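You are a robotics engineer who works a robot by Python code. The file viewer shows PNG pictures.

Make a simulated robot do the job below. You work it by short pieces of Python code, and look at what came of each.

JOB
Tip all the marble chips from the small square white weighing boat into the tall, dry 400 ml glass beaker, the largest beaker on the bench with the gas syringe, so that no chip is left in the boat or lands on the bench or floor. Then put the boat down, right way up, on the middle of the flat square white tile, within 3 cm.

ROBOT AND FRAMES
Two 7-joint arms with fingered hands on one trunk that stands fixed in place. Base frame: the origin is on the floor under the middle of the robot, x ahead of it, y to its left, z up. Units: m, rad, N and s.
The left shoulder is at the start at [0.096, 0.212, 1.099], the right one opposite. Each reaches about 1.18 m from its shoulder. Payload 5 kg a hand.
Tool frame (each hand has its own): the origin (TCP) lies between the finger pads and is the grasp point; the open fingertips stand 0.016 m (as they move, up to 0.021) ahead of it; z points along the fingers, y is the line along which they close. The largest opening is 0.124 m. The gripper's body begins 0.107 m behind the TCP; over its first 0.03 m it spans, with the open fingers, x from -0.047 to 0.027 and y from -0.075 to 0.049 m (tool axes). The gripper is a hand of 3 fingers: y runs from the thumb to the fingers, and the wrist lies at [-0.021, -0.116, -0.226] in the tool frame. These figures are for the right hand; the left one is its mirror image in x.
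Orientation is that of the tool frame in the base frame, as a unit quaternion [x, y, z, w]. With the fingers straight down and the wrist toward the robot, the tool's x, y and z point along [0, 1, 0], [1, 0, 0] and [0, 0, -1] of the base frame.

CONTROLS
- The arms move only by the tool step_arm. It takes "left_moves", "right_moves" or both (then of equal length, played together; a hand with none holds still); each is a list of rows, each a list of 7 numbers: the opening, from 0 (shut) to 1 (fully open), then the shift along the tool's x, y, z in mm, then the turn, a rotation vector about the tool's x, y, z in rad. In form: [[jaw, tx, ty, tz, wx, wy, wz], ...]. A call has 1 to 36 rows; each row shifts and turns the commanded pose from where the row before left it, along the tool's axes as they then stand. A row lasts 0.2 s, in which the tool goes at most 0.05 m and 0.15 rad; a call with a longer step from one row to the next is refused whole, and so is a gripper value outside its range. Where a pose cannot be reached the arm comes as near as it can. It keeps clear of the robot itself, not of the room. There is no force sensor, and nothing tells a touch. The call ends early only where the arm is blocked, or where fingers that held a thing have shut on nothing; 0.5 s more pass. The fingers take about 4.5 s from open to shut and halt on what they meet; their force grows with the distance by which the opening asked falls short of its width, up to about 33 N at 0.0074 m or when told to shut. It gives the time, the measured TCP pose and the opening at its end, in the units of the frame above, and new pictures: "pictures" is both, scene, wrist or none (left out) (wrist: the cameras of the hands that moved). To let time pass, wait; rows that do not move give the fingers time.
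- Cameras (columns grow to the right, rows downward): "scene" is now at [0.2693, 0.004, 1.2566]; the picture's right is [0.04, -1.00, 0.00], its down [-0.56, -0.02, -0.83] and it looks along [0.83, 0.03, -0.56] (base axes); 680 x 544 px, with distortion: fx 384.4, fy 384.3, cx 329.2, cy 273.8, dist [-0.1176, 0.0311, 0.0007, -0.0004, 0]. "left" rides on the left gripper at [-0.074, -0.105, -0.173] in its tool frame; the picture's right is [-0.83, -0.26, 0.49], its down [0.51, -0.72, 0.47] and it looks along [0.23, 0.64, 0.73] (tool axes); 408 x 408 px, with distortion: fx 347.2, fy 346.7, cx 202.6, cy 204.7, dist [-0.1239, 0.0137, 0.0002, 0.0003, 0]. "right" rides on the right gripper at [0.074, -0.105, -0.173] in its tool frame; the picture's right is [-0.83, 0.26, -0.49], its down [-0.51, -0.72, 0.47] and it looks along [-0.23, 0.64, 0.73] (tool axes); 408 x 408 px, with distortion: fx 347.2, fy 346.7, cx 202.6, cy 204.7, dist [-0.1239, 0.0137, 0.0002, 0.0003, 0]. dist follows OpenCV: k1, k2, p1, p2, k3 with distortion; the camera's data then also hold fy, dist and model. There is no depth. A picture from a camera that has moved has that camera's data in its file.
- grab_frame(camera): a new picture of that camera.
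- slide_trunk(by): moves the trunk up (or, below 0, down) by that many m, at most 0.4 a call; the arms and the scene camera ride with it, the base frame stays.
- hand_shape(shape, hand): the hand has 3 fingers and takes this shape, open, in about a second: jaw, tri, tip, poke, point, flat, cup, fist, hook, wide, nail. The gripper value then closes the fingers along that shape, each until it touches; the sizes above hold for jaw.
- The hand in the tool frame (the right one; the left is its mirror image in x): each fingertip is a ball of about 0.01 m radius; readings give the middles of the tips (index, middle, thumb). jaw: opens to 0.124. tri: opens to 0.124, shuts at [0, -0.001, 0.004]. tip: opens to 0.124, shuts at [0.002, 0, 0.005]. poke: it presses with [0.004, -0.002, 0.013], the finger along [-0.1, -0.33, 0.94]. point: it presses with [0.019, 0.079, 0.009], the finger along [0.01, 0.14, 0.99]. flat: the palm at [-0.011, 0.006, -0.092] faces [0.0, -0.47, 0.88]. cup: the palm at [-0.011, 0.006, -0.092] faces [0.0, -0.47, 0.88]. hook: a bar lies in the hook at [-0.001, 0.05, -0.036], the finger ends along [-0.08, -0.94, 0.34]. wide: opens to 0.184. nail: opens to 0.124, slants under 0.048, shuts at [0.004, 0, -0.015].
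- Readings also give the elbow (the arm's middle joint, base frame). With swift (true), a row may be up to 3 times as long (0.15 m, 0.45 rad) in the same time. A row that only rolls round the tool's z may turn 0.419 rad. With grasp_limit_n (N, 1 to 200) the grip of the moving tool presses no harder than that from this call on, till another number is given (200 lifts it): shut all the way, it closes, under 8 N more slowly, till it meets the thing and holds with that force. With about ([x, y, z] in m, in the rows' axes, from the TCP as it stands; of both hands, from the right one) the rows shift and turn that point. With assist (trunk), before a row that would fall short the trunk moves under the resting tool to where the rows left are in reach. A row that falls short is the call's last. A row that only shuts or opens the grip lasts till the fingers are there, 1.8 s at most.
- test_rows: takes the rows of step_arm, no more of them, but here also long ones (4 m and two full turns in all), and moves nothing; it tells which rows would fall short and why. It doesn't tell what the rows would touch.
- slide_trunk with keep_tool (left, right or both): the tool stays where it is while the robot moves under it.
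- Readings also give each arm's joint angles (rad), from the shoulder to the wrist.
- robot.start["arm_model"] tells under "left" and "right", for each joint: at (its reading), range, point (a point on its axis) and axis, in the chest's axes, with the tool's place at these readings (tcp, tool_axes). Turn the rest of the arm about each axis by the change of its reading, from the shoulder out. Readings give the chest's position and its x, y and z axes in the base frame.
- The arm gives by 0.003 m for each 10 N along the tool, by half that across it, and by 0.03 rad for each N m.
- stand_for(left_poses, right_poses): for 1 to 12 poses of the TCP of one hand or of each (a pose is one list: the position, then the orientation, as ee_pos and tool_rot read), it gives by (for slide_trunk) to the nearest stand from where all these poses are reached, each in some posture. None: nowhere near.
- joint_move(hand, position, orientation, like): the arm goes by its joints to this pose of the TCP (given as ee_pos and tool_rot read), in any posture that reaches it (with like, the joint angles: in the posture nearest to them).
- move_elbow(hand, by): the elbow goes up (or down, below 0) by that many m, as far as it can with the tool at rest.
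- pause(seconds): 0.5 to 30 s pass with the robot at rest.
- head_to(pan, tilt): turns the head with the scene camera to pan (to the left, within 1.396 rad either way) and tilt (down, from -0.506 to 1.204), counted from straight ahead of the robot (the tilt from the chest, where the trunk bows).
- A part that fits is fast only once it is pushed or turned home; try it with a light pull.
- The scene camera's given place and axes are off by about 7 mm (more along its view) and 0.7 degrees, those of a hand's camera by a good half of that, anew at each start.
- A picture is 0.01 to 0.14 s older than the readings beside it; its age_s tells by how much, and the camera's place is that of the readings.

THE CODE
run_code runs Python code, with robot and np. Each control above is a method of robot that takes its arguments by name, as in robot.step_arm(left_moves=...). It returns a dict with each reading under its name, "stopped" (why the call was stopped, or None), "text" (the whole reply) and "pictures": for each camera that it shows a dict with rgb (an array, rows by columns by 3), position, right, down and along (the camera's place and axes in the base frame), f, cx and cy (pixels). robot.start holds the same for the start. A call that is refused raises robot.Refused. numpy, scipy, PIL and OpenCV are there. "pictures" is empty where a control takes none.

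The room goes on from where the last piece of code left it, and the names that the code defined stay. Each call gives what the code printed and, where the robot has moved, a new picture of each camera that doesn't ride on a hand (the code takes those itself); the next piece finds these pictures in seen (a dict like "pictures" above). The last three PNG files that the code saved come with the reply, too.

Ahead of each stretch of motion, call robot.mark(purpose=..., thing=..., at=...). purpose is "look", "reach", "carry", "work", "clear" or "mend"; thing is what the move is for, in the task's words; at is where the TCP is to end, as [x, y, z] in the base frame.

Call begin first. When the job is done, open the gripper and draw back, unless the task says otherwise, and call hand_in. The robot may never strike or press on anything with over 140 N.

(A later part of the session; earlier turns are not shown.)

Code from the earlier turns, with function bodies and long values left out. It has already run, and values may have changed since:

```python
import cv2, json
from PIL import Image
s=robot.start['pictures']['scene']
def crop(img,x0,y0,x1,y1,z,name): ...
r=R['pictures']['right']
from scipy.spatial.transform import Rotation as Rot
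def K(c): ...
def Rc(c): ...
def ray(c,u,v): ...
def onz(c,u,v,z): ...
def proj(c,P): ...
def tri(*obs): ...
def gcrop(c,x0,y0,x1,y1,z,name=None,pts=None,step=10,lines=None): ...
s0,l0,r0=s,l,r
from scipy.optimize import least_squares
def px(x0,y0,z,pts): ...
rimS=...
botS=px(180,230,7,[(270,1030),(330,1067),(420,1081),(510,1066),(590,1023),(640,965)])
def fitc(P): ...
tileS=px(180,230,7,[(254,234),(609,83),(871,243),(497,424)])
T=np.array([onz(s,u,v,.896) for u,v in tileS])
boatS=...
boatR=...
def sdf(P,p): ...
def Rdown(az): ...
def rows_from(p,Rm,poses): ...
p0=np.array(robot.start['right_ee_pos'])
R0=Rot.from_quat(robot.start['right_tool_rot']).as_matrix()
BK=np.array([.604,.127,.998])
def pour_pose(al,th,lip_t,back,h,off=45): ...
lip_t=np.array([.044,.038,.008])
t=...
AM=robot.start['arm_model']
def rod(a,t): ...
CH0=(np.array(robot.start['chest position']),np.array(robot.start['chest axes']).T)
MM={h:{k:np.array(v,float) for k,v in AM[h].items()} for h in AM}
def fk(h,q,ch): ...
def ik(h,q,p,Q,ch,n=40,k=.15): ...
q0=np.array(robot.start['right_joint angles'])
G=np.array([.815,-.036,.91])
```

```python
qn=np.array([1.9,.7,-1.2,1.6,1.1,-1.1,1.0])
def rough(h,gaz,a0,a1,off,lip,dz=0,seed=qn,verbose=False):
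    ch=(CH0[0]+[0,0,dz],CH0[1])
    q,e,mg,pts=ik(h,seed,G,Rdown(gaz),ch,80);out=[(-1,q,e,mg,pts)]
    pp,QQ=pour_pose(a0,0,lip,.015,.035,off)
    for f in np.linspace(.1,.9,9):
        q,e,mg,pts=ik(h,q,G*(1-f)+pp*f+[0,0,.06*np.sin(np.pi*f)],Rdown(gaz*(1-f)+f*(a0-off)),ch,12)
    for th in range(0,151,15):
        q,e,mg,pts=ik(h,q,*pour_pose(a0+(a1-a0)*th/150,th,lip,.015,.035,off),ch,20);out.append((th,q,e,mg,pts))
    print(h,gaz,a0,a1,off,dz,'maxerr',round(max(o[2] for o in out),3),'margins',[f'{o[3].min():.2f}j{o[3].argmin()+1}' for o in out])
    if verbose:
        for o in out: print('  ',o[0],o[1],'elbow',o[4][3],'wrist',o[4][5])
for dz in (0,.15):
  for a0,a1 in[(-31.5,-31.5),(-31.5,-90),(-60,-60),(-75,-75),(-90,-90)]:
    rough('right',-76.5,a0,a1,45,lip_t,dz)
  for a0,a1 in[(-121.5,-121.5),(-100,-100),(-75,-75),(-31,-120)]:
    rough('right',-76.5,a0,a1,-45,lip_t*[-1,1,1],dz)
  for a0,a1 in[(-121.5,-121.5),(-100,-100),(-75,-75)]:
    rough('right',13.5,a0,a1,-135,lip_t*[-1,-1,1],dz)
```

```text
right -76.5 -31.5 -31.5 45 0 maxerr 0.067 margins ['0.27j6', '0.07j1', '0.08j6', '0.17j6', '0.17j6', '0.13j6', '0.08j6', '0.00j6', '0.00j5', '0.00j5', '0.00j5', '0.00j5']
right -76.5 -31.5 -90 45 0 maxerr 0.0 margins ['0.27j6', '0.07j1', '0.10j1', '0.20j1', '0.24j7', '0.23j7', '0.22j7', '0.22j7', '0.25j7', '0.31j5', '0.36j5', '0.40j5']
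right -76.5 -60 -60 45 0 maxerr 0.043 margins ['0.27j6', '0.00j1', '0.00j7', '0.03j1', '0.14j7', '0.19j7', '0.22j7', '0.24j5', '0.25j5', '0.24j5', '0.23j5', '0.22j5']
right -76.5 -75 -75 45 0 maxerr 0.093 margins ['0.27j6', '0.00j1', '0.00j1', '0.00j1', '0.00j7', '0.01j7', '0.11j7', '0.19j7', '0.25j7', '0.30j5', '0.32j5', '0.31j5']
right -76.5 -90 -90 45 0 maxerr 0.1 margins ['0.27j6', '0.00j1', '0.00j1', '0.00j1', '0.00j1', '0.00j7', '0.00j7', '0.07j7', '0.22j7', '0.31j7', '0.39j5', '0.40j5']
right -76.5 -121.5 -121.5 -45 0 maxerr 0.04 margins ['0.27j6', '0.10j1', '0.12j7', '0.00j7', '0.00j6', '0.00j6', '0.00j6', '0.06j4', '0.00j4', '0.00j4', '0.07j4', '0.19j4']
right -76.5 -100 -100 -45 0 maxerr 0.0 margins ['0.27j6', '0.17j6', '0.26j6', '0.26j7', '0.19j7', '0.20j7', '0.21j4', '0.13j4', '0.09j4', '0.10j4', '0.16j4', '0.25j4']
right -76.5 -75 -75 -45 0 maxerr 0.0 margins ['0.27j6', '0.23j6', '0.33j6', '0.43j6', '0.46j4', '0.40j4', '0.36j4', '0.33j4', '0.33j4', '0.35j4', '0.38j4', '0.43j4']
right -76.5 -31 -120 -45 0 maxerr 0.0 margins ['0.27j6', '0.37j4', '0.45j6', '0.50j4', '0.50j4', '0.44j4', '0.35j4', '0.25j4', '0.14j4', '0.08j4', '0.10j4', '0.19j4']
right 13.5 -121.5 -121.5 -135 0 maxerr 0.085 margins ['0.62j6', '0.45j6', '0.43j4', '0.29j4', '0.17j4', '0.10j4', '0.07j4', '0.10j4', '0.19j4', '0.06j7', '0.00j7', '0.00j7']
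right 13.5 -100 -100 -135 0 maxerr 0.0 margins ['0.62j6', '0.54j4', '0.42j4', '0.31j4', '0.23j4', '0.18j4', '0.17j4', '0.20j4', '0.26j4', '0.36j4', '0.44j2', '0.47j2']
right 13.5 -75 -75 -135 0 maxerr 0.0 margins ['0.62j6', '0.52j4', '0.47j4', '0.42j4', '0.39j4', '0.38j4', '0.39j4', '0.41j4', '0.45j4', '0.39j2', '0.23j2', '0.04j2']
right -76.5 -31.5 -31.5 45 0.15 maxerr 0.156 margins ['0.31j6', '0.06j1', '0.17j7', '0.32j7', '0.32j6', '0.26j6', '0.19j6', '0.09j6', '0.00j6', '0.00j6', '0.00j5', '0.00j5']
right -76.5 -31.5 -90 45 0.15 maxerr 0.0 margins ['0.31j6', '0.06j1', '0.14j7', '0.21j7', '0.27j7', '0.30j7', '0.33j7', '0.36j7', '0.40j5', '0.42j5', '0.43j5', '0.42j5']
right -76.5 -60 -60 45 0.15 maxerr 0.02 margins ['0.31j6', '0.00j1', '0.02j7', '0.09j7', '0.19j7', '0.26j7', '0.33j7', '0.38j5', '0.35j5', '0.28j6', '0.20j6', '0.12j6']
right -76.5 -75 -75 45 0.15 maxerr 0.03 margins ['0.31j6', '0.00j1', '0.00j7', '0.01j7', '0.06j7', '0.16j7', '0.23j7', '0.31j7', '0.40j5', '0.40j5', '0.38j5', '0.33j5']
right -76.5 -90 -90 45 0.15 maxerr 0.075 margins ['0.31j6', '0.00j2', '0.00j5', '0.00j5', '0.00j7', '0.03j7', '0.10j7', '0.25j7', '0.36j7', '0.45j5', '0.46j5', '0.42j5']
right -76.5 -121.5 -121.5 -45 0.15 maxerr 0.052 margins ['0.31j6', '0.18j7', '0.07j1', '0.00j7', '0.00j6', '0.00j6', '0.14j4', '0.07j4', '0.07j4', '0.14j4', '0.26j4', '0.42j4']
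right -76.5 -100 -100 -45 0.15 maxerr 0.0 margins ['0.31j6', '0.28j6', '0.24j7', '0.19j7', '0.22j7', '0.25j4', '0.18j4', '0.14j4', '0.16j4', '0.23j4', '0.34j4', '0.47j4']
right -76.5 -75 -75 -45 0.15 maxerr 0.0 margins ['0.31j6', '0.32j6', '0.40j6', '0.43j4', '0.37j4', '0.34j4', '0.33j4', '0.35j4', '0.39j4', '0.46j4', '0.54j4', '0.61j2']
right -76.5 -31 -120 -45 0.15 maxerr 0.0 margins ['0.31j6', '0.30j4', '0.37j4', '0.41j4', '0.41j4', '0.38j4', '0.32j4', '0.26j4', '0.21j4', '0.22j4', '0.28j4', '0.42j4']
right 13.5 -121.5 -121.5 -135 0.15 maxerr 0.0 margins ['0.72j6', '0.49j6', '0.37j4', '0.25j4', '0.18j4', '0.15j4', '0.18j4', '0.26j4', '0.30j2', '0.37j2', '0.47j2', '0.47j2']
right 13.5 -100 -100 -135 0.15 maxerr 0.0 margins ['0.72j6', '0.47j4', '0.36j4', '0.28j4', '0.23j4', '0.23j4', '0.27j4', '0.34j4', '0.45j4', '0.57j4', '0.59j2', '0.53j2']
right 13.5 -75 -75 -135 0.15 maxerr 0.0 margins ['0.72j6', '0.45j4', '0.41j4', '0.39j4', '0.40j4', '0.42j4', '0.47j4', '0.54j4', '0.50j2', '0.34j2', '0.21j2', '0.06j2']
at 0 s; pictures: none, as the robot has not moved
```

```python
rough('right',13.5,-70,-70,-45,np.array([-.052,.038,.008]),0,verbose=True)
PG=np.array([.812,-.022,1.06])
qg,e,mg,pts=ik('right',qn,PG,Rdown(13.5),CH0,80);print(qg,e,mg,pts[3])
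for f in np.linspace(0,1,11):
    x,X,pts,_=fk('right',q0*(1-f)+qg*f,CH0);print(x,X[:,2],pts[3],pts[5])
for gaz in(-25,0,13.5,30):
    q,e,mg,pts=ik('right',qn,np.array([.824,.16,.915]),Rdown(gaz),CH0,80);print(gaz,q,mg.min(),pts[3])
P=[(.9,PG,Rdown(13.5)),(.9,G,Rdown(13.5)),(.9,G+[0,0,.14],Rdown(13.5))]
for th in [0,30,60,90,120,140,60,0]: P.append((.9,*pour_pose(-70,th,np.array([-.052,.038,.008]),.015,.035,-45)))
P.append((.9,np.array([.824,.16,.915]),Rdown(10)))
print(robot.test_rows(right_moves=rows_from(p0,R0,P))['text'])
```

```text
right 13.5 -70 -70 -45 0 maxerr 0.0 margins ['0.62j6', '0.25j6', '0.34j6', '0.45j6', '0.49j4', '0.44j4', '0.41j4', '0.40j4', '0.40j4', '0.42j4', '0.45j4', '0.49j4']
   -1 [ 2.025  0.627 -1.28   1.808  0.976 -1.385  0.908] elbow [ 0.499 -0.464  1.043] wrist [ 0.707 -0.084  1.135]
   0 [ 2.706  0.056 -1.658  1.865  1.527 -1.757  2.176] elbow [ 0.514 -0.202  1.333] wrist [0.472 0.234 1.266]
   15 [ 2.6    0.195 -1.533  1.922  1.512 -1.665  2.21 ] elbow [ 0.532 -0.269  1.291] wrist [0.495 0.173 1.292]
   30 [ 2.474  0.324 -1.407  1.978  1.5   -1.556  2.23 ] elbow [ 0.54  -0.33   1.235] wrist [0.518 0.108 1.3  ]
   45 [ 2.328  0.44  -1.283  2.028  1.496 -1.426  2.236] elbow [ 0.537 -0.384  1.171] wrist [0.542 0.043 1.29 ]
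   60 [ 2.165  0.54  -1.163  2.07   1.506 -1.273  2.225] elbow [ 0.523 -0.429  1.103] wrist [ 0.564 -0.017  1.263]
   75 [ 1.986  0.617 -1.052  2.099  1.536 -1.098  2.193] elbow [ 0.499 -0.463  1.034] wrist [ 0.583 -0.069  1.219]
   90 [ 1.798  0.667 -0.953  2.113  1.597 -0.91   2.13 ] elbow [ 0.467 -0.484  0.968] wrist [ 0.597 -0.108  1.163]
   105 [ 1.605  0.68  -0.864  2.112  1.705 -0.728  2.016] elbow [ 0.433 -0.491  0.904] wrist [ 0.606 -0.132  1.099]
   120 [ 1.397  0.634 -0.759  2.095  1.867 -0.601  1.837] elbow [ 0.395 -0.474  0.833] wrist [ 0.609 -0.14   1.029]
   135 [ 1.173  0.499 -0.617  2.064  2.026 -0.576  1.64 ] elbow [ 0.346 -0.422  0.749] wrist [ 0.605 -0.13   0.96 ]
   150 [ 0.978  0.299 -0.486  2.021  2.143 -0.622  1.482] elbow [ 0.287 -0.336  0.678] wrist [ 0.596 -0.105  0.896]
[ 2.279  0.579 -1.293  1.73   1.189 -1.478  0.888] 2.827748527686736e-16 [0.688 0.981 1.273 0.784 1.673 0.529 2.114] [ 0.512 -0.444  1.147]
[ 0.633 -0.252  1.283] [-0.002 -0.002 -1.   ] [ 0.174 -0.543  1.437] [ 0.518 -0.273  1.509]
[ 0.625 -0.38   1.287] [ 0.065  0.097 -0.993] [ 0.119 -0.601  1.378] [ 0.493 -0.401  1.503]
[ 0.616 -0.477  1.255] [ 0.109  0.206 -0.973] [ 0.087 -0.646  1.301] [ 0.475 -0.507  1.465]
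[ 0.619 -0.533  1.198] [ 0.124  0.316 -0.941] [ 0.085 -0.676  1.218] [ 0.476 -0.579  1.403]
[ 0.642 -0.543  1.132] [ 0.107  0.413 -0.904] [ 0.113 -0.689  1.139] [ 0.503 -0.61   1.334]
[ 0.682 -0.508  1.074] [ 0.061  0.481 -0.875] [ 0.166 -0.685  1.075] [ 0.552 -0.597  1.274]
[ 0.729 -0.436  1.036] [-0.005  0.503 -0.864] [ 0.238 -0.664  1.034] [ 0.613 -0.541  1.236]
[ 0.772 -0.338  1.02 ] [-0.07   0.466 -0.882] [ 0.32  -0.628  1.021] [ 0.67  -0.449  1.225]
[ 0.801 -0.228  1.024] [-0.107  0.366 -0.925] [ 0.399 -0.577  1.038] [ 0.709 -0.332  1.237]
[ 0.813 -0.119  1.039] [-0.088  0.206 -0.975] [ 0.466 -0.515  1.082] [ 0.721 -0.201  1.262]
[ 0.812 -0.022  1.06 ] [ 0. -0. -1.] [ 0.512 -0.444  1.147] [ 0.704 -0.07   1.285]
-25 [ 2.361  0.111 -1.708  1.456  1.121 -1.607  1.781] 0.39966395059120896 [ 0.569 -0.229  1.176]
0 [ 2.201  0.221 -1.499  1.554  0.952 -1.489  1.336] 0.5176484882242349 [ 0.57  -0.281  1.107]
13.5 [ 2.123  0.259 -1.397  1.572  0.941 -1.407  1.07 ] 0.5998224934612699 [ 0.566 -0.299  1.074]
30 [ 2.059  0.287 -1.307  1.561  1.016 -1.302  0.728] 0.6887342472465621 [ 0.561 -0.313  1.048]
right hand would fall short: row 4, 5, 6, 9, 10, 11, 12 (row 4: joint 2 at its end (1 is at the shoulder); short by 0.286 m and 0.576 rad; another posture of the arm reaches the last pose; with assist the robot looks for a place from which the rows are in reach)
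right fingertips at the last pose, as now bent (base frame): [[0.892, 0.182, 0.911], [0.897, 0.157, 0.91], [0.753, 0.148, 0.913]]
at 0 s; pictures: scene
```

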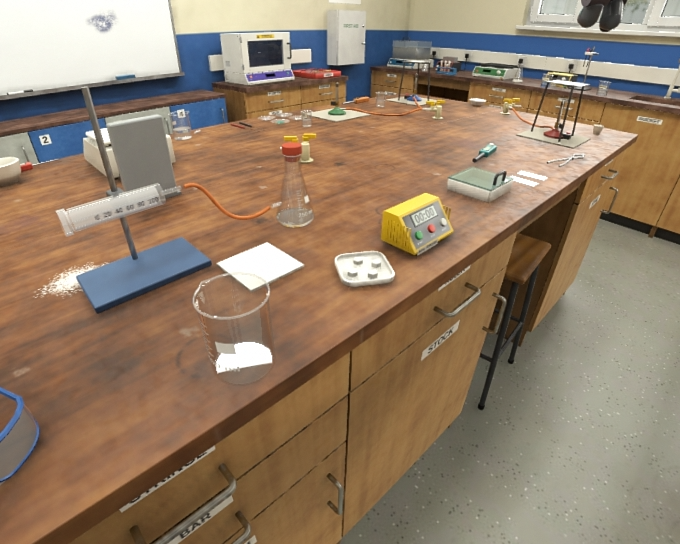

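```python
PG=np.array([.795,-.04,1.05])
qg,e,mg,pts=ik('right',qn,PG,Rdown(13.5),CH0,80)
robot.mark(purpose='reach',thing='weighing boat',at=[.812,-.022,.91])
def rep(o):
    print(o['stopped'],{k:o[k] for k in o if k.startswith('right') or k.startswith('chest') or k=='t'})
try:
    o=robot.joint_move(hand='right',position=PG.tolist(),orientation=Rot.from_matrix(Rdown(13.5)).as_quat().tolist(),like=qg.tolist());rep(o)
    r1=robot.grab_frame(camera='right')['pictures']['right'];gcrop(r1,0,0,408,408,3,'a.png',step=20)
except robot.Refused as ex: print(ex)
```

```text
None {'t': 6.5, 'right_ee_pos': [0.7934, -0.0398, 1.0502], 'right_tool_rot': [0.618, 0.786, 0.002, 0.001], 'right_grip_width': 0.1235, 'right_shape': 'jaw', 'right_fingertips': [[0.0089, 0.0709, 0.0038], [-0.0161, 0.072, 0.0047], [0.0005, -0.0721, 0.0024]], 'right_joint angles': [2.236, 0.625, -1.251, 1.801, 1.169, -1.499, 0.895], 'right_elbow': [0.5039, -0.4657, 1.1283], 'chest position': [0.0789, 0.0006, 1.1118], 'chest axes': [[0.8144, 0.0001, -0.5804], [-0.0001, 1.0, 0.0], [0.5804, 0.0, 0.8144]]}
at 7 s; pictures: scene, a.png
```

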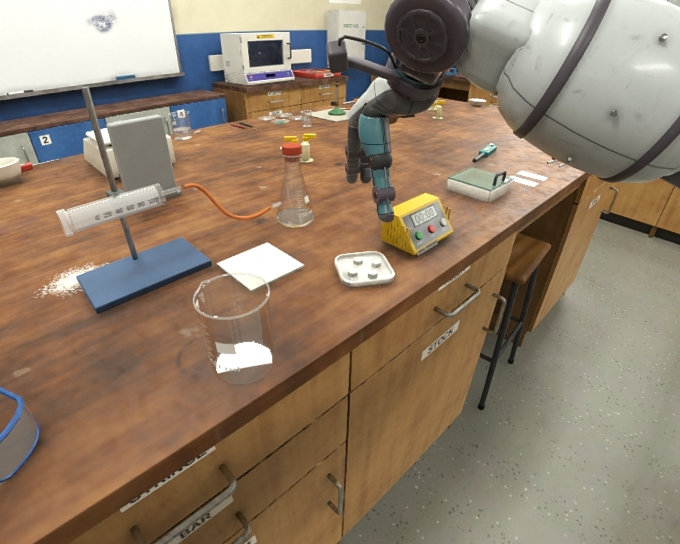

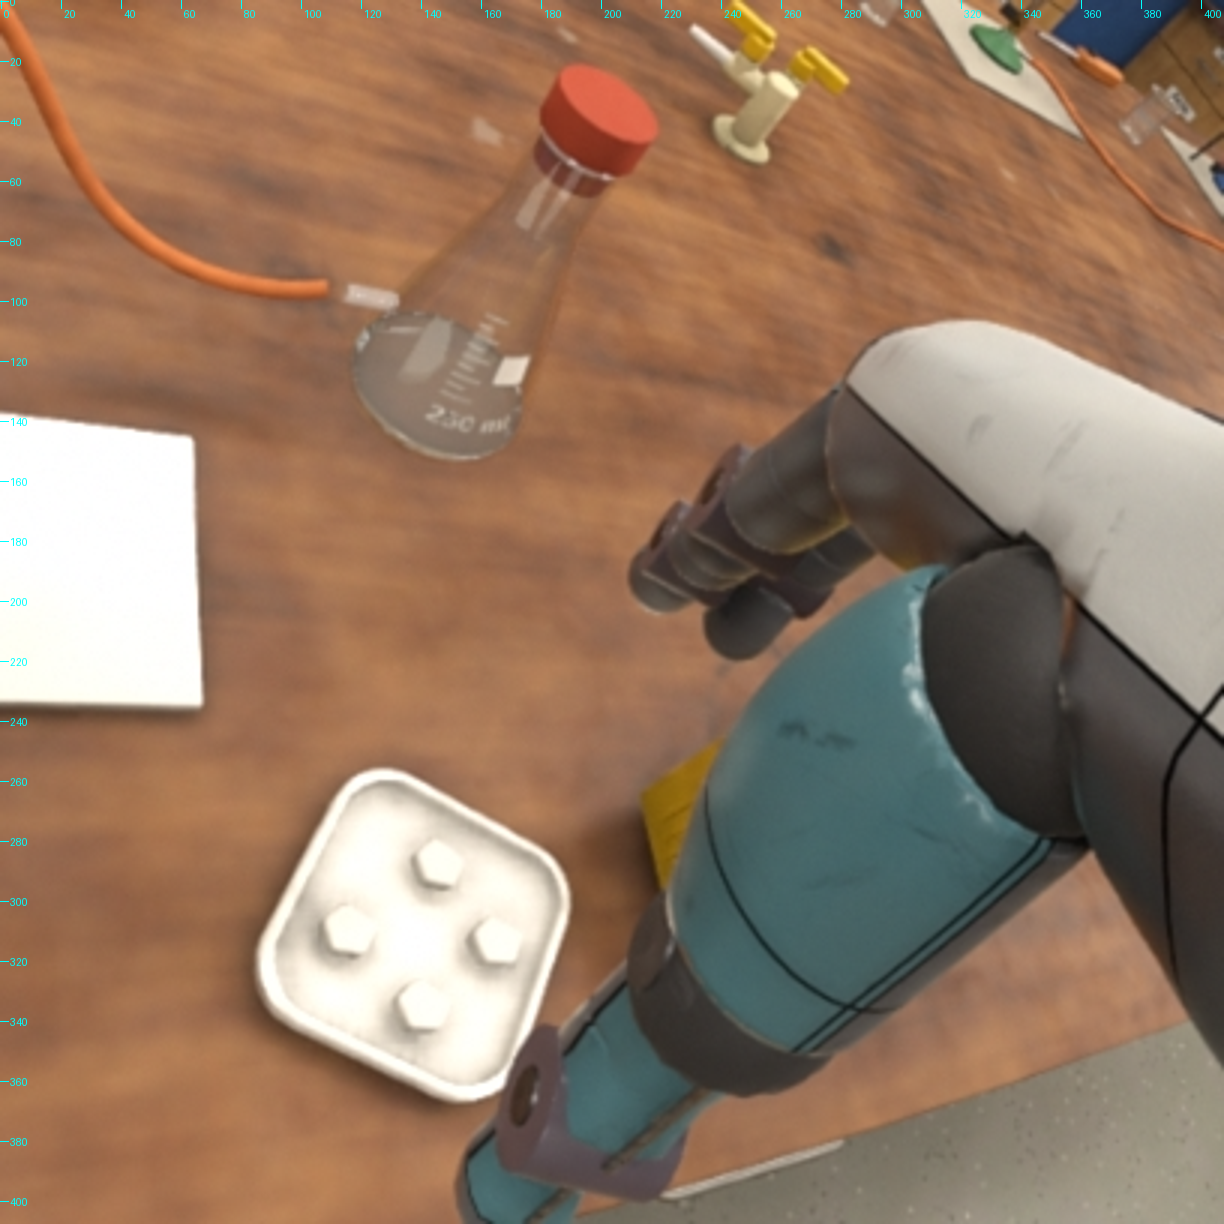

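```python
o1=o;s1=seen['scene']
def pose(o): return np.array(o['right_ee_pos']),Rot.from_quat(o['right_tool_rot']).as_matrix()
def tips(o):
    p,Q=pose(o);return p+np.array(o['right_fingertips'])@Q.T
print(proj(s1,tips(o1)),proj(r1,tips(o1)),s1['position'],r1['position'])
gcrop(s1,325,135,415,295,8,'a.png',pts=proj(s1,tips(o1)))
gcrop(r1,75,245,205,375,9,'b.png')
gcrop(r1,195,150,285,230,10,'c.png',pts=proj(r1,tips(o1)))
```

```text
[[356.037 174.02 ]
 [370.899 173.381]
 [390.588 210.628]] [[218.142 190.989]
 [244.872 207.616]
 [165.375 399.675]] [0.269 0.004 1.257] [0.676 0.006 1.223]
at 7 s; pictures: a.png, b.png, c.png
```

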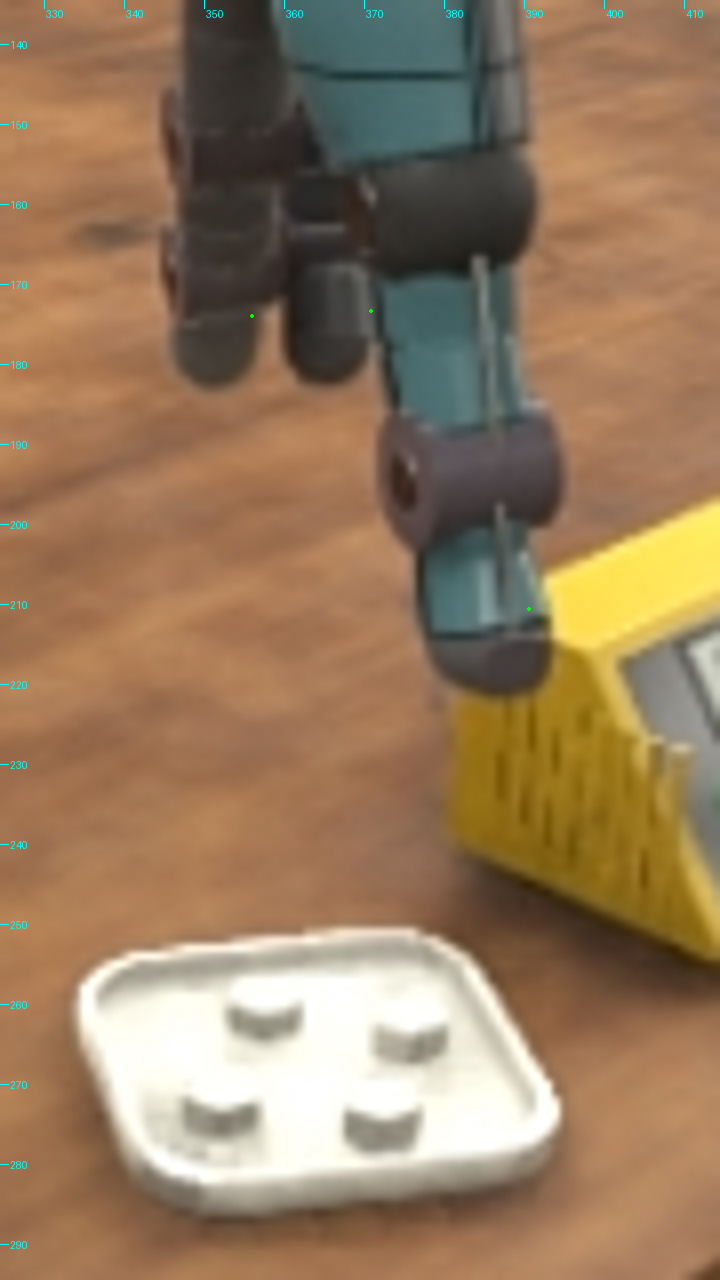

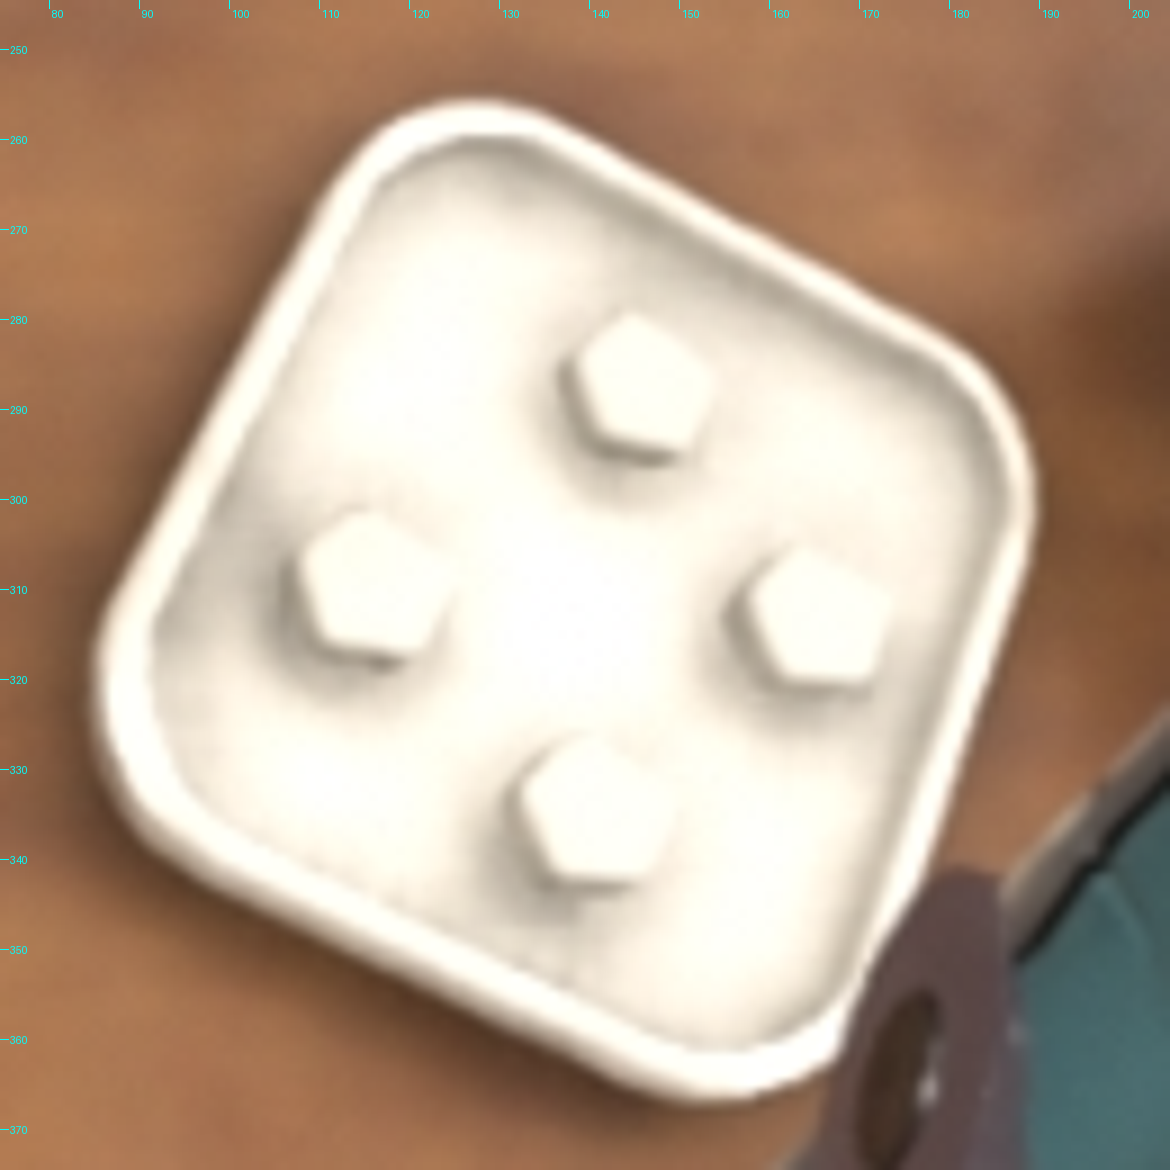

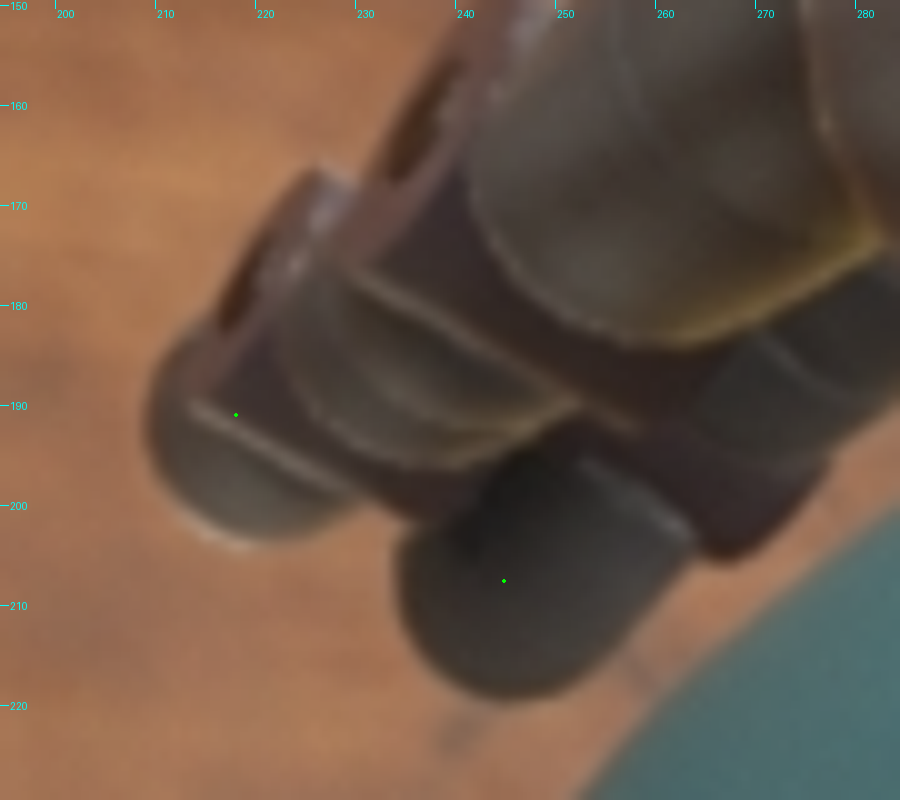

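```python
np.set_printoptions(precision=4,suppress=True,linewidth=170)
def corr(c,x):
    Rm=Rc(c);c2=dict(c);c2['position']=np.array(c['position'])+Rm@x[:3];R2=Rm@Rot.from_rotvec(x[3:]).as_matrix()
    c2['right'],c2['down'],c2['along']=R2.T;return c2
CAM={'s0':(s0,0),'s1':(s1,0),'r0':(r0,1),'r1':(r1,1),'l0':(l0,2)}
OBS={'green':[('s0',418.7,234.6),('r0',91,190.5)],'red':[('s0',431.3,227.6),('r0',111.8,187.7)],'white':[('s0',443.3,221.2),('r0',131,185)],
'A':[('s0',357.5,259.2),('r0',16.8,183.6),('r1',145.6,287.2)],
'B':[('s0',375.8,261.7),('r0',30.2,195.8),('r1',165.4,313.2)],
'C':[('s0',372.3,272.6),('r0',15,207.5),('r1',140.8,334.8)],
'D':[('s0',352,271),('r1',116,309.8)],
'tL':[('s0',215.8,262.9),('l0',386.2,241.6)],
'tF':[('s0',266.5,241.4),('l0',399.6,186.6),('r1',64,145.2)],
'tR':[('s0',303.9,264.2),('r1',67.2,235)],
'stop':[('s0',291.2,144.6),('l0',378.3,83),('r0',22,28),('r1',202,34.5)],
'knot':[('s0',338.5,163.5),('l0',329.5,37.3),('r0',128,40),('r1',276.5,81.5)],
'tap':[('s0',304.7,142.5),('l0',287.7,39.3),('r1',260.5,28)],
'lab':[('s0',306.3,198.6),('r0',22.3,85.8),('r1',170,123)]}
KN=[('s1',tips(o1)[0],351.3,177.5,.7),('s1',tips(o1)[1],365.2,177.3,.7),('s1',tips(o1)[2],385.8,213.5,1),('r1',tips(o1)[0],220.9,192,1.2),('r1',tips(o1)[1],245.5,207.9,1.2)]
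def BA():
    names=list(OBS);P0=[tri(*[(CAM[c][0],u,v) for c,u,v in OBS[n]])[0] for n in names]
    sig=np.r_[.004,.004,.007,[.008]*3,[.002,.002,.004,.005,.005,.005]*2]
    def f(x):
        C={k:corr(c,x[6*i:6*i+6]) for k,(c,i) in CAM.items()};res=[x[:18]/sig]
        for n,P in zip(names,x[18:].reshape(-1,3)):
            for c,u,v in OBS[n]: res.append((proj(C[c],P)[0]-[u,v])/.5)
        for c,P,u,v,sg in KN: res.append((proj(C[c],P)[0]-[u,v])/sg)
        return np.concatenate(res)
    r_=least_squares(f,np.r_[np.zeros(18),np.ravel(P0)],loss='soft_l1',x_scale=.01);x=r_.x
    sd=np.sqrt(np.diag(np.linalg.inv(r_.jac.T@r_.jac)))
    print(x[:18].reshape(3,6),'rms',np.sqrt((r_.fun**2).mean()),np.abs(r_.fun).max())
    for n,P,e in zip(names,x[18:].reshape(-1,3),sd[18:].reshape(-1,3)): print(n,P,e)
    return x[:18].reshape(3,6),dict(zip(names,x[18:].reshape(-1,3)))
X,PT=BA()
S0=corr(s0,X[0]);R0c=corr(r0,X[1]);R1c=corr(r1,X[1])
boatR1=px(75,245,9,[(480,117),(540,127),(650,190),(800,272),(930,345),(985,390),(1020,480),(1008,560),(960,710),(905,870),(800,1055),(720,1074),(650,1058),(450,953),(230,850),(160,795),(122,700),(132,620),(230,425),(335,220),(375,160),(425,128)])
for z in (.896,.9,.904):
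  for c,pts in((S0,boatS),(R0c,boatR),(R1c,boatR1)):
    P=np.array([onz(c,u,v,z) for u,v in pts]);r_=least_squares(lambda p:sdf(P,p),[.81,-.03,0.2,.04,.015]);print(z,r_.x.round(4),np.abs(r_.fun).max().round(4))
```

```text
[[ 0.0007 -0.0012 -0.0045  0.0048  0.0112 -0.0004]
 [-0.0023 -0.0006 -0.0041 -0.0001  0.0033 -0.0001]
 [ 0.0035 -0.0006  0.0059 -0.0033  0.006  -0.0016]] rms 0.5237404187792462 1.7704080412049263
green [ 0.8792 -0.1407  0.9353] [0.003  0.0012 0.0024]
red [ 0.9068 -0.1688  0.9361] [0.0031 0.0012 0.0025]
white [ 0.9337 -0.1968  0.9372] [0.0033 0.0013 0.0026]
A [ 0.8314 -0.0296  0.91  ] [0.0025 0.0008 0.0023]
B [ 0.8229 -0.0605  0.9114] [0.0025 0.0009 0.0023]
C [ 0.7908 -0.0527  0.9103] [0.0024 0.0009 0.0023]
D [ 0.7942 -0.0201  0.9099] [0.0024 0.0008 0.0024]
tL [0.8219 0.2179 0.9014] [0.0032 0.0016 0.0033]
tF [0.9008 0.1403 0.9019] [0.003  0.0011 0.0029]
tR [0.8222 0.0622 0.903 ] [0.0026 0.0008 0.0026]
stop [1.004  0.0976 1.0582] [0.0034 0.001  0.002 ]
knot [1.3903 0.0097 0.8989] [0.0068 0.0017 0.0039]
tap [1.4124 0.1103 0.9525] [0.0084 0.0017 0.0038]
lab [0.9897 0.0707 0.9534] [0.0036 0.001  0.0027]
0.896 [ 0.8334 -0.041   0.2356  0.046   0.0212] 0.0012
0.896 [ 0.8177 -0.0365  0.2283  0.0457  0.0222] 0.0007
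0.896 [ 0.8179 -0.0412  0.2211  0.0449  0.0189] 0.0004
0.9 [ 0.8271 -0.0405  0.2356  0.0455  0.0209] 0.0011
0.9 [ 0.8157 -0.0375  0.2283  0.0454  0.022 ] 0.0007
0.9 [ 0.8161 -0.0406  0.2211  0.0443  0.0187] 0.0004
0.904 [ 0.8209 -0.04    0.2356  0.045   0.0207] 0.0011
0.904 [ 0.8136 -0.0385  0.2283  0.045   0.0219] 0.0007
0.904 [ 0.8143 -0.04    0.2211  0.0438  0.0185] 0.0004
at 7 s; pictures: none, as the robot has not moved
```

```python
from scipy.spatial.transform import Slerp
CUR=[*pose(o1),1.0]
def line(p,Q,j,n,start=None,ease=True):
    a,A,ja=start or CUR;sl=Slerp([0,1],Rot.from_matrix([A,Q]));out=[]
    for i in range(1,n+1):
        f=i/n
        if ease: f=.5*f+.5*(.5-.5*np.cos(np.pi*f))
        out.append((ja+(j-ja)*f,a+(np.array(p)-a)*f,sl(min(f,1)).as_matrix()))
    return out
def go(P,**kw):
    global CUR
    o=robot.step_arm(right_moves=rows_from(CUR[0],CUR[1],P),pictures='both',**kw)
    CUR=[P[-1][1],P[-1][2],P[-1][0]];rep(o);p,Q=pose(o)
    print('err',p-CUR[0],Rot.from_matrix(Q@CUR[1].T).as_rotvec());return o
o2=go(line([.8093,-.0276,.955],Rdown(13),.9,7))
r2=o2['pictures']['right'];s2=o2['pictures']['scene']
gcrop(r2,0,0,408,408,3,'a.png',step=20,pts=proj(corr(r2,X[1]),np.r_[tips(o2),list(PT.values())]))
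gcrop(s2,315,190,415,300,10,'b.png',pts=proj(corr(s2,X[0]),tips(o2)))
print(dict(zip(PT,proj(corr(r2,X[1]),list(PT.values())))))
```

```text
None {'t': 8.3, 'right_ee_pos': [0.8105, -0.0279, 0.954], 'right_tool_rot': [0.622, 0.783, -0.001, 0.0], 'right_grip_width': 0.111, 'right_shape': 'jaw', 'right_fingertips': [[0.0084, 0.0669, 0.0057], [-0.016, 0.0662, 0.0054], [-0.0001, -0.0665, 0.0035]], 'right_joint angles': [2.124, 0.616, -1.312, 1.806, 1.049, -1.41, 0.935], 'right_elbow': [0.5054, -0.4593, 1.0797], "right joints allow a turn about the tool's z of": [2.618, -3.491], 'chest position': [0.0794, 0.0005, 1.111], 'chest axes': [[0.8137, 0.0001, -0.5812], [0.0, 1.0, 0.0001], [0.5812, -0.0001, 0.8137]]}
err [ 0.0012 -0.0003 -0.001 ] [-0.0016  0.0012  0.0013]
{'green': array([333.8359, 306.4819]), 'red': array([361.0616, 300.996 ]), 'white': array([384.339 , 296.4858]), 'A': array([194.3094, 274.5655]), 'B': array([221.0683, 308.1313]), 'C': array([192.8205, 337.4499]), 'D': array([159.1011, 304.5265]), 'tL': array([-57.9513,  74.2268]), 'tF': array([82.4028, 97.0073]), 'tR': array([ 90.524 , 206.2696]), 'stop': array([262.1114, -45.5546]), 'knot': array([309.2442,  51.3235]), 'tap': array([291.5546,  -8.8549]), 'lab': array([212.9674,  73.505 ])}
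at 8 s; pictures: scene, a.png, b.png
```

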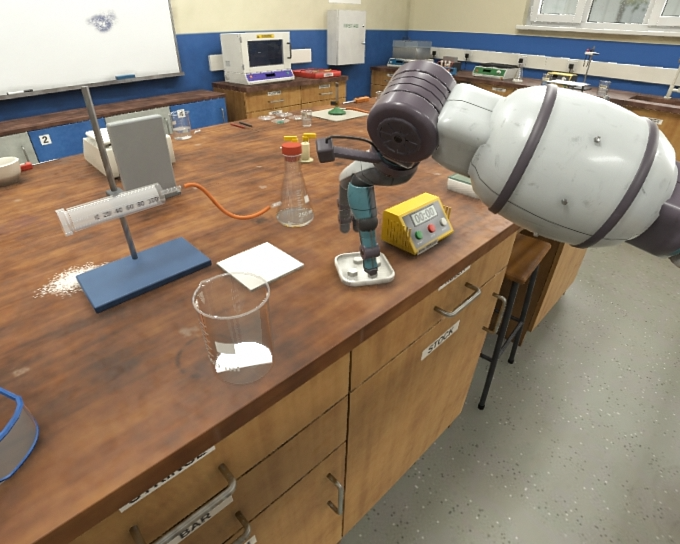

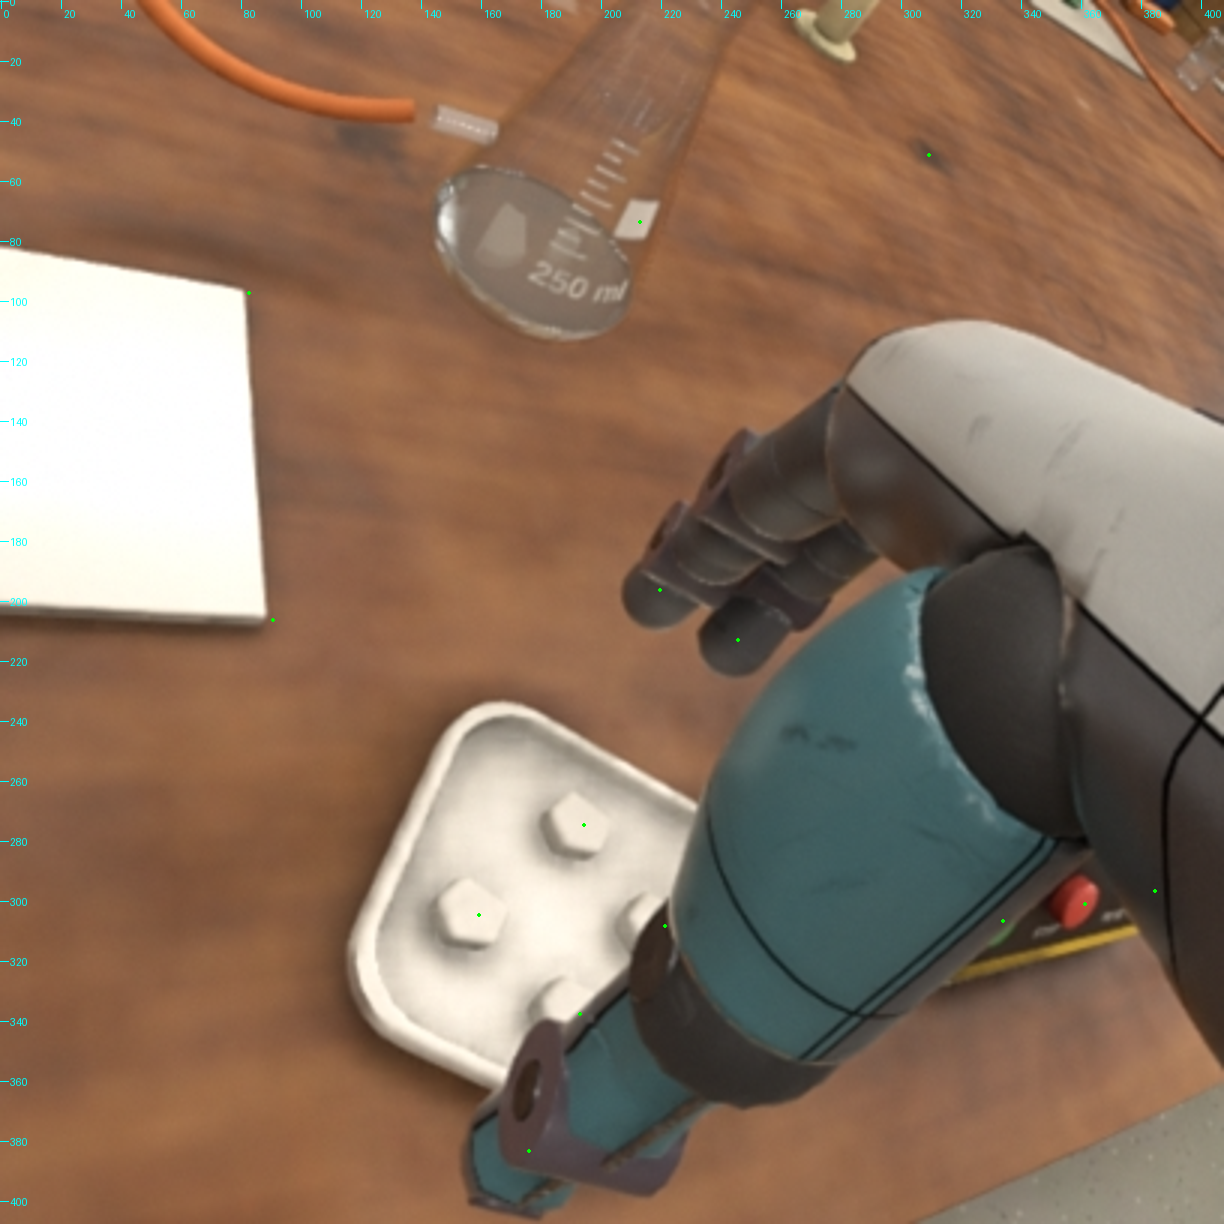

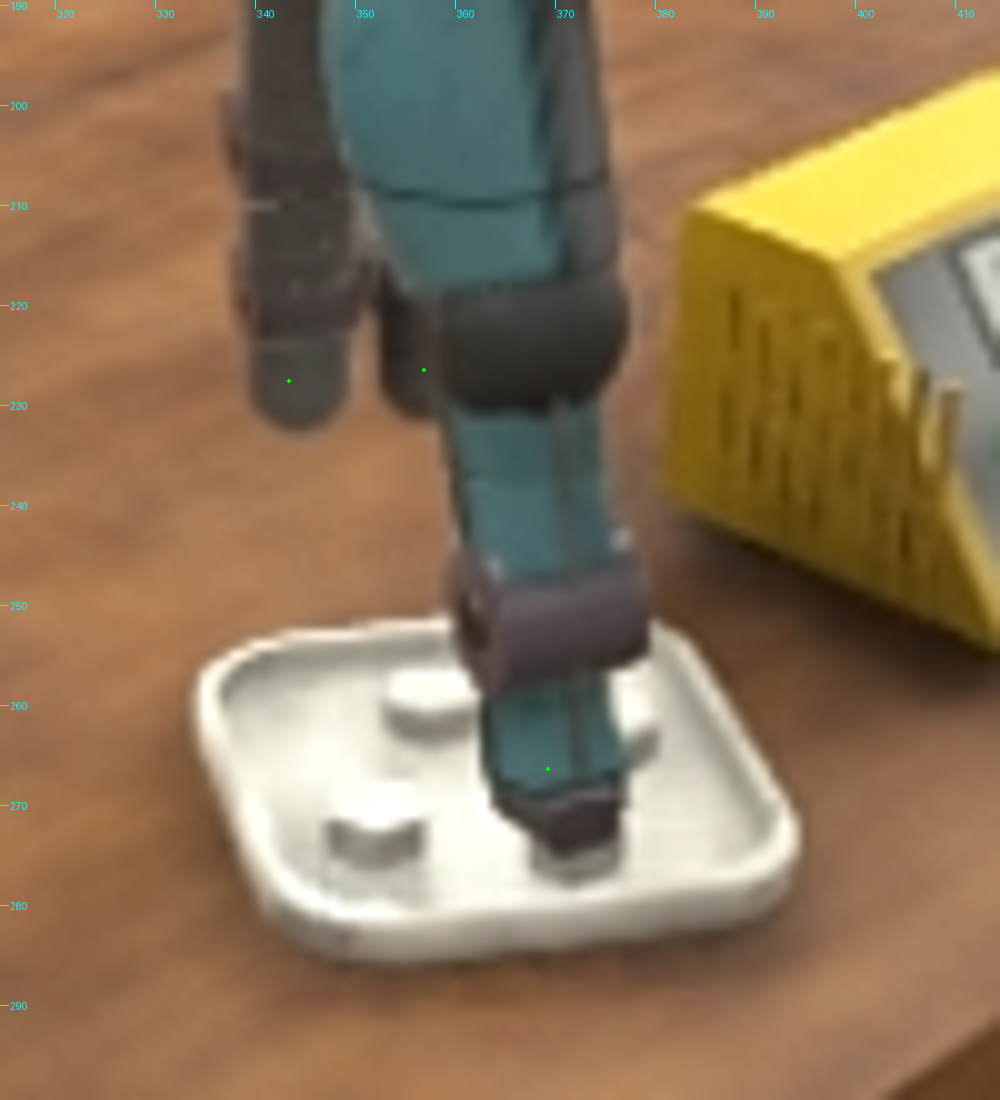

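```python
r2b=robot.grab_frame(camera='right')['pictures']['right'];print(r2b['position'],r2['position'])
gcrop(r2b,70,185,250,375,6,'a.png')
CAM['r2']=(r2,1);CAM['s2']=(s2,0)
for n,u,v in[('A',193,273.3),('D',157.3,303.6),('tF',81,96),('tR',88.6,205.3),('lab',211.8,72.8),('knot',309,51.2),('red',358.8,299.6)]: OBS[n].append(('r2',u,v))
KN+=[('s2',tips(o2)[0],344.2,227.5,.7),('s2',tips(o2)[1],357.5,226.5,1),('r2',tips(o2)[0],219,196.8,1.2),('r2',tips(o2)[1],244.5,212.8,1.2)]
X,PT=BA()
S0=corr(s0,X[0]);R0c=corr(r0,X[1]);R1c=corr(r1,X[1]);R2c=corr(r2,X[1])
# plane sweep on bench texture
from scipy.ndimage import gaussian_filter
def ortho(c,x0,x1,y0,y1,z,res=.001):
    xs,ys=np.meshgrid(np.arange(x1,x0,-res),np.arange(y1,y0,-res),indexing='ij')
    uv=proj(c,np.c_[xs.ravel(),ys.ravel(),np.full(xs.size,z)]).reshape(*xs.shape,2).astype(np.float32)
    return cv2.remap(c['rgb'],uv[...,0],uv[...,1],cv2.INTER_CUBIC)
def hp(a):
    a=a.astype(float).mean(2);a=gaussian_filter(a,1.2)-gaussian_filter(a,6);return (a-a.mean())/a.std()
for reg in[(.87,.95,-.03,.07),(.74,.80,.02,.075)]:
  for a,b in((R1c,R2c),(S0,R2c),(S0,R1c)):
    zs=np.arange(.885,.91,.0005);sc=[(hp(ortho(a,*reg,z))*hp(ortho(b,*reg,z))).mean() for z in zs];print(reg,zs[np.argmax(sc)].round(4),round(max(sc),2))
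for z in (.904,.908,.912):
  for c,pts in((S0,boatS),(R1c,boatR1)):
    P=np.array([onz(c,u,v,z) for u,v in pts]);r_=least_squares(lambda p:sdf(P,p),[.81,-.03,0.2,.04,.015]);print(z,r_.x.round(4),np.abs(r_.fun).max().round(4))
Image.fromarray(np.hstack([ortho(c,.74,.88,-.11,.03,.908,.0003) for c in(S0,R1c,R2c)])).save('b.png')
```

```text
[0.6918 0.0196 1.1265] [0.6918 0.0196 1.1265]
[[ 0.0013 -0.0023 -0.0035  0.0034  0.009   0.0038]
 [-0.0012 -0.0008 -0.0026  0.0002  0.001   0.002 ]
 [ 0.003  -0.001   0.0057 -0.0038  0.0053 -0.0022]] rms 0.6368689643561228 1.7434898243953967
green [ 0.8815 -0.1403  0.9333] [0.0026 0.001  0.0022]
red [ 0.9103 -0.1685  0.9326] [0.0022 0.0011 0.0019]
white [ 0.9363 -0.1966  0.9348] [0.003  0.0011 0.0025]
A [ 0.8335 -0.0289  0.9084] [0.002  0.0007 0.002 ]
B [ 0.8243 -0.0602  0.9105] [0.0021 0.0007 0.0022]
C [ 0.7922 -0.0524  0.9095] [0.002  0.0007 0.0022]
D [ 0.7957 -0.0193  0.9086] [0.0019 0.0007 0.0021]
tL [0.8224 0.2186 0.9022] [0.003  0.0015 0.003 ]
tF [0.9015 0.141  0.9022] [0.0026 0.001  0.0024]
tR [0.8233 0.0632 0.9026] [0.0022 0.0007 0.0024]
stop [1.006  0.0976 1.0575] [0.0028 0.0009 0.0018]
knot [1.3936 0.0099 0.897 ] [0.0051 0.0015 0.0028]
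tap [1.4167 0.1106 0.9506] [0.0069 0.0016 0.0033]
lab [0.9918 0.0714 0.9522] [0.0029 0.0008 0.002 ]
(0.87, 0.95, -0.03, 0.07) 0.888 0.18
(0.87, 0.95, -0.03, 0.07) 0.892 0.09
(0.87, 0.95, -0.03, 0.07) 0.9015 0.48
(0.74, 0.8, 0.02, 0.075) 0.9045 0.99
(0.74, 0.8, 0.02, 0.075) 0.898 0.35
(0.74, 0.8, 0.02, 0.075) 0.898 0.35
0.904 [ 0.8206 -0.0391  0.2314  0.0448  0.0207] 0.001
0.904 [ 0.8153 -0.0397  0.2201  0.0437  0.0184] 0.0004
0.908 [ 0.8144 -0.0386  0.2314  0.0443  0.0205] 0.0009
0.908 [ 0.8136 -0.0391  0.2201  0.0431  0.0182] 0.0004
0.912 [ 0.8082 -0.0382  0.2314  0.0438  0.0202] 0.0009
0.912 [ 0.8118 -0.0385  0.2201  0.0426  0.0179] 0.0004
at 8 s; pictures: a.png, b.png
```

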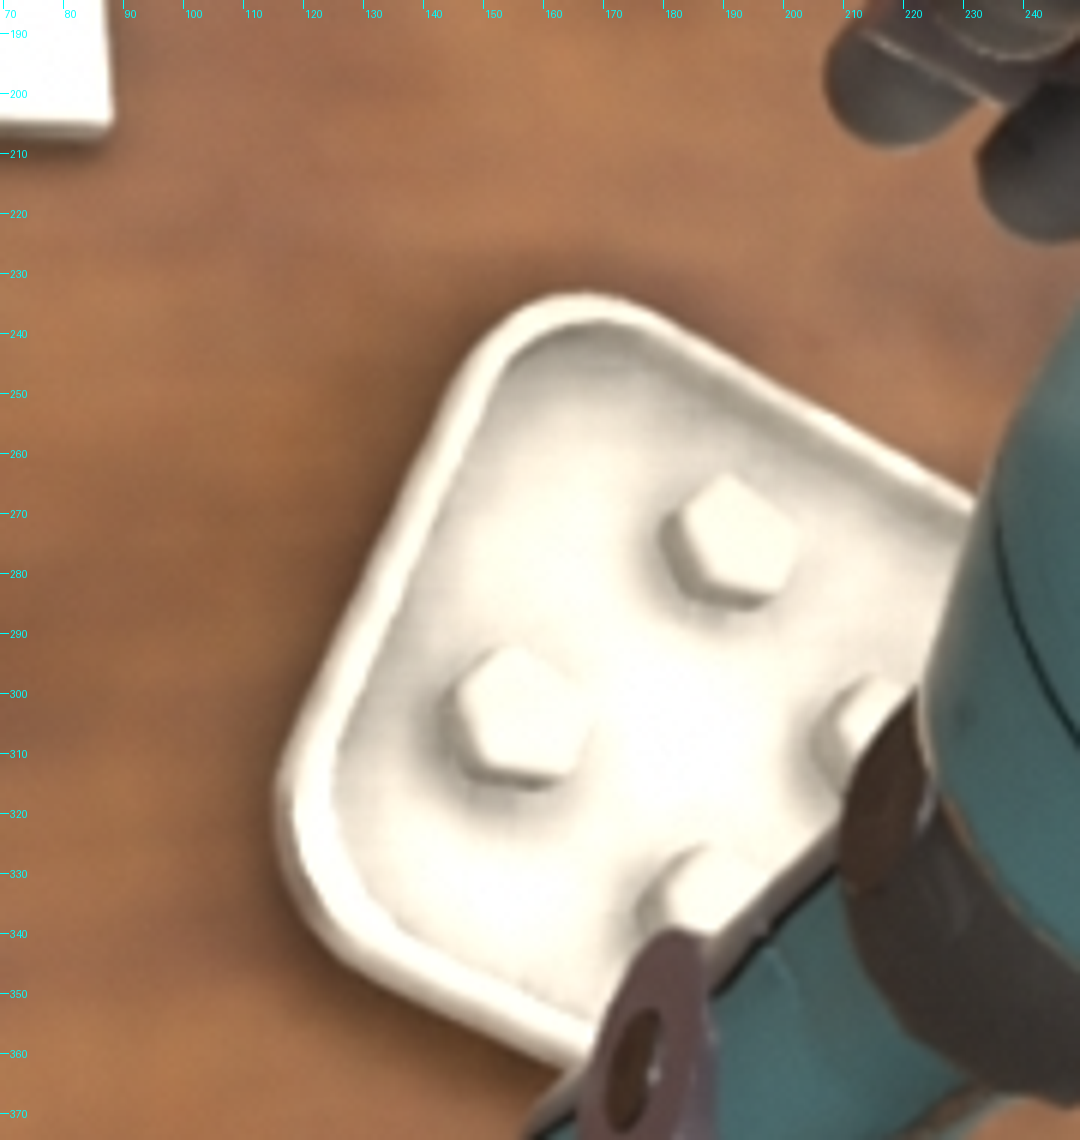

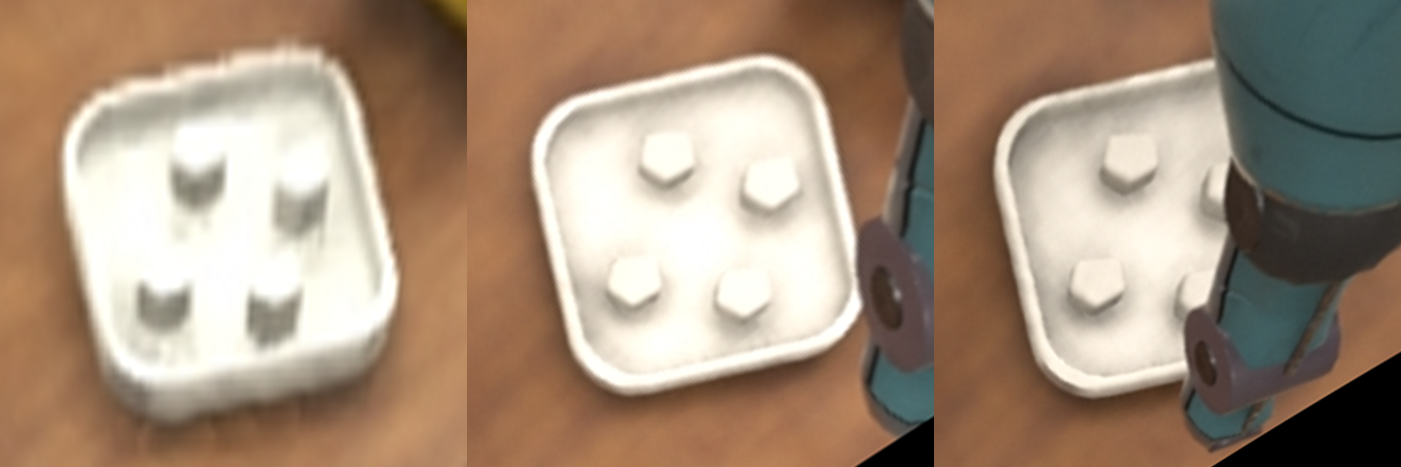

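```python
Qg=Rdown(12.8)@Rot.from_rotvec([-.009,0,0]).as_matrix()
print(Qg@[0,-.055,0])
BC=np.array([.8132,-.0387,.909]);Gp=BC+Qg[:,0]*.012;Gp[2]=.9175
o3=go(line(Gp+[-.001,.0003,0],Qg,.85,5))
r3=o3['pictures']['right'];s3=o3['pictures']['scene']
gcrop(r3,60,100,320,408,4,'a.png',step=20,pts=proj(corr(r3,X[1]),np.r_[tips(o3),list(PT.values())]))
gcrop(s3,315,210,415,310,10,'b.png',pts=proj(corr(s3,X[0]),tips(o3)));print(tips(o3))
```

```text
[-0.0536 -0.0122 -0.0005]
None {'t': 9.7, 'right_ee_pos': [0.8107, -0.0257, 0.9174], 'right_tool_rot': [0.625, 0.781, 0.0, 0.0], 'right_grip_width': 0.1045, 'right_shape': 'jaw', 'right_fingertips': [[0.0085, 0.0615, 0.0048], [-0.015, 0.0623, 0.005], [0.0003, -0.0632, 0.0038]], 'right_joint angles': [2.082, 0.62, -1.34, 1.815, 0.997, -1.377, 0.965], 'right_elbow': [0.503, -0.4625, 1.0646], "right joints allow a turn about the tool's z of": [2.618, -3.491], 'chest position': [0.0789, 0.0006, 1.1119], 'chest axes': [[0.8144, 0.0, -0.5803], [0.0, 1.0, 0.0], [0.5803, 0.0, 0.8144]]}
err [ 0.0012  0.001  -0.0001] [-0.002   0.0088 -0.0024]
[[ 0.8688 -0.0039  0.9126]
 [ 0.8748 -0.0267  0.9124]
 [ 0.749  -0.0393  0.9136]]
at 10 s; pictures: scene, a.png, b.png
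```

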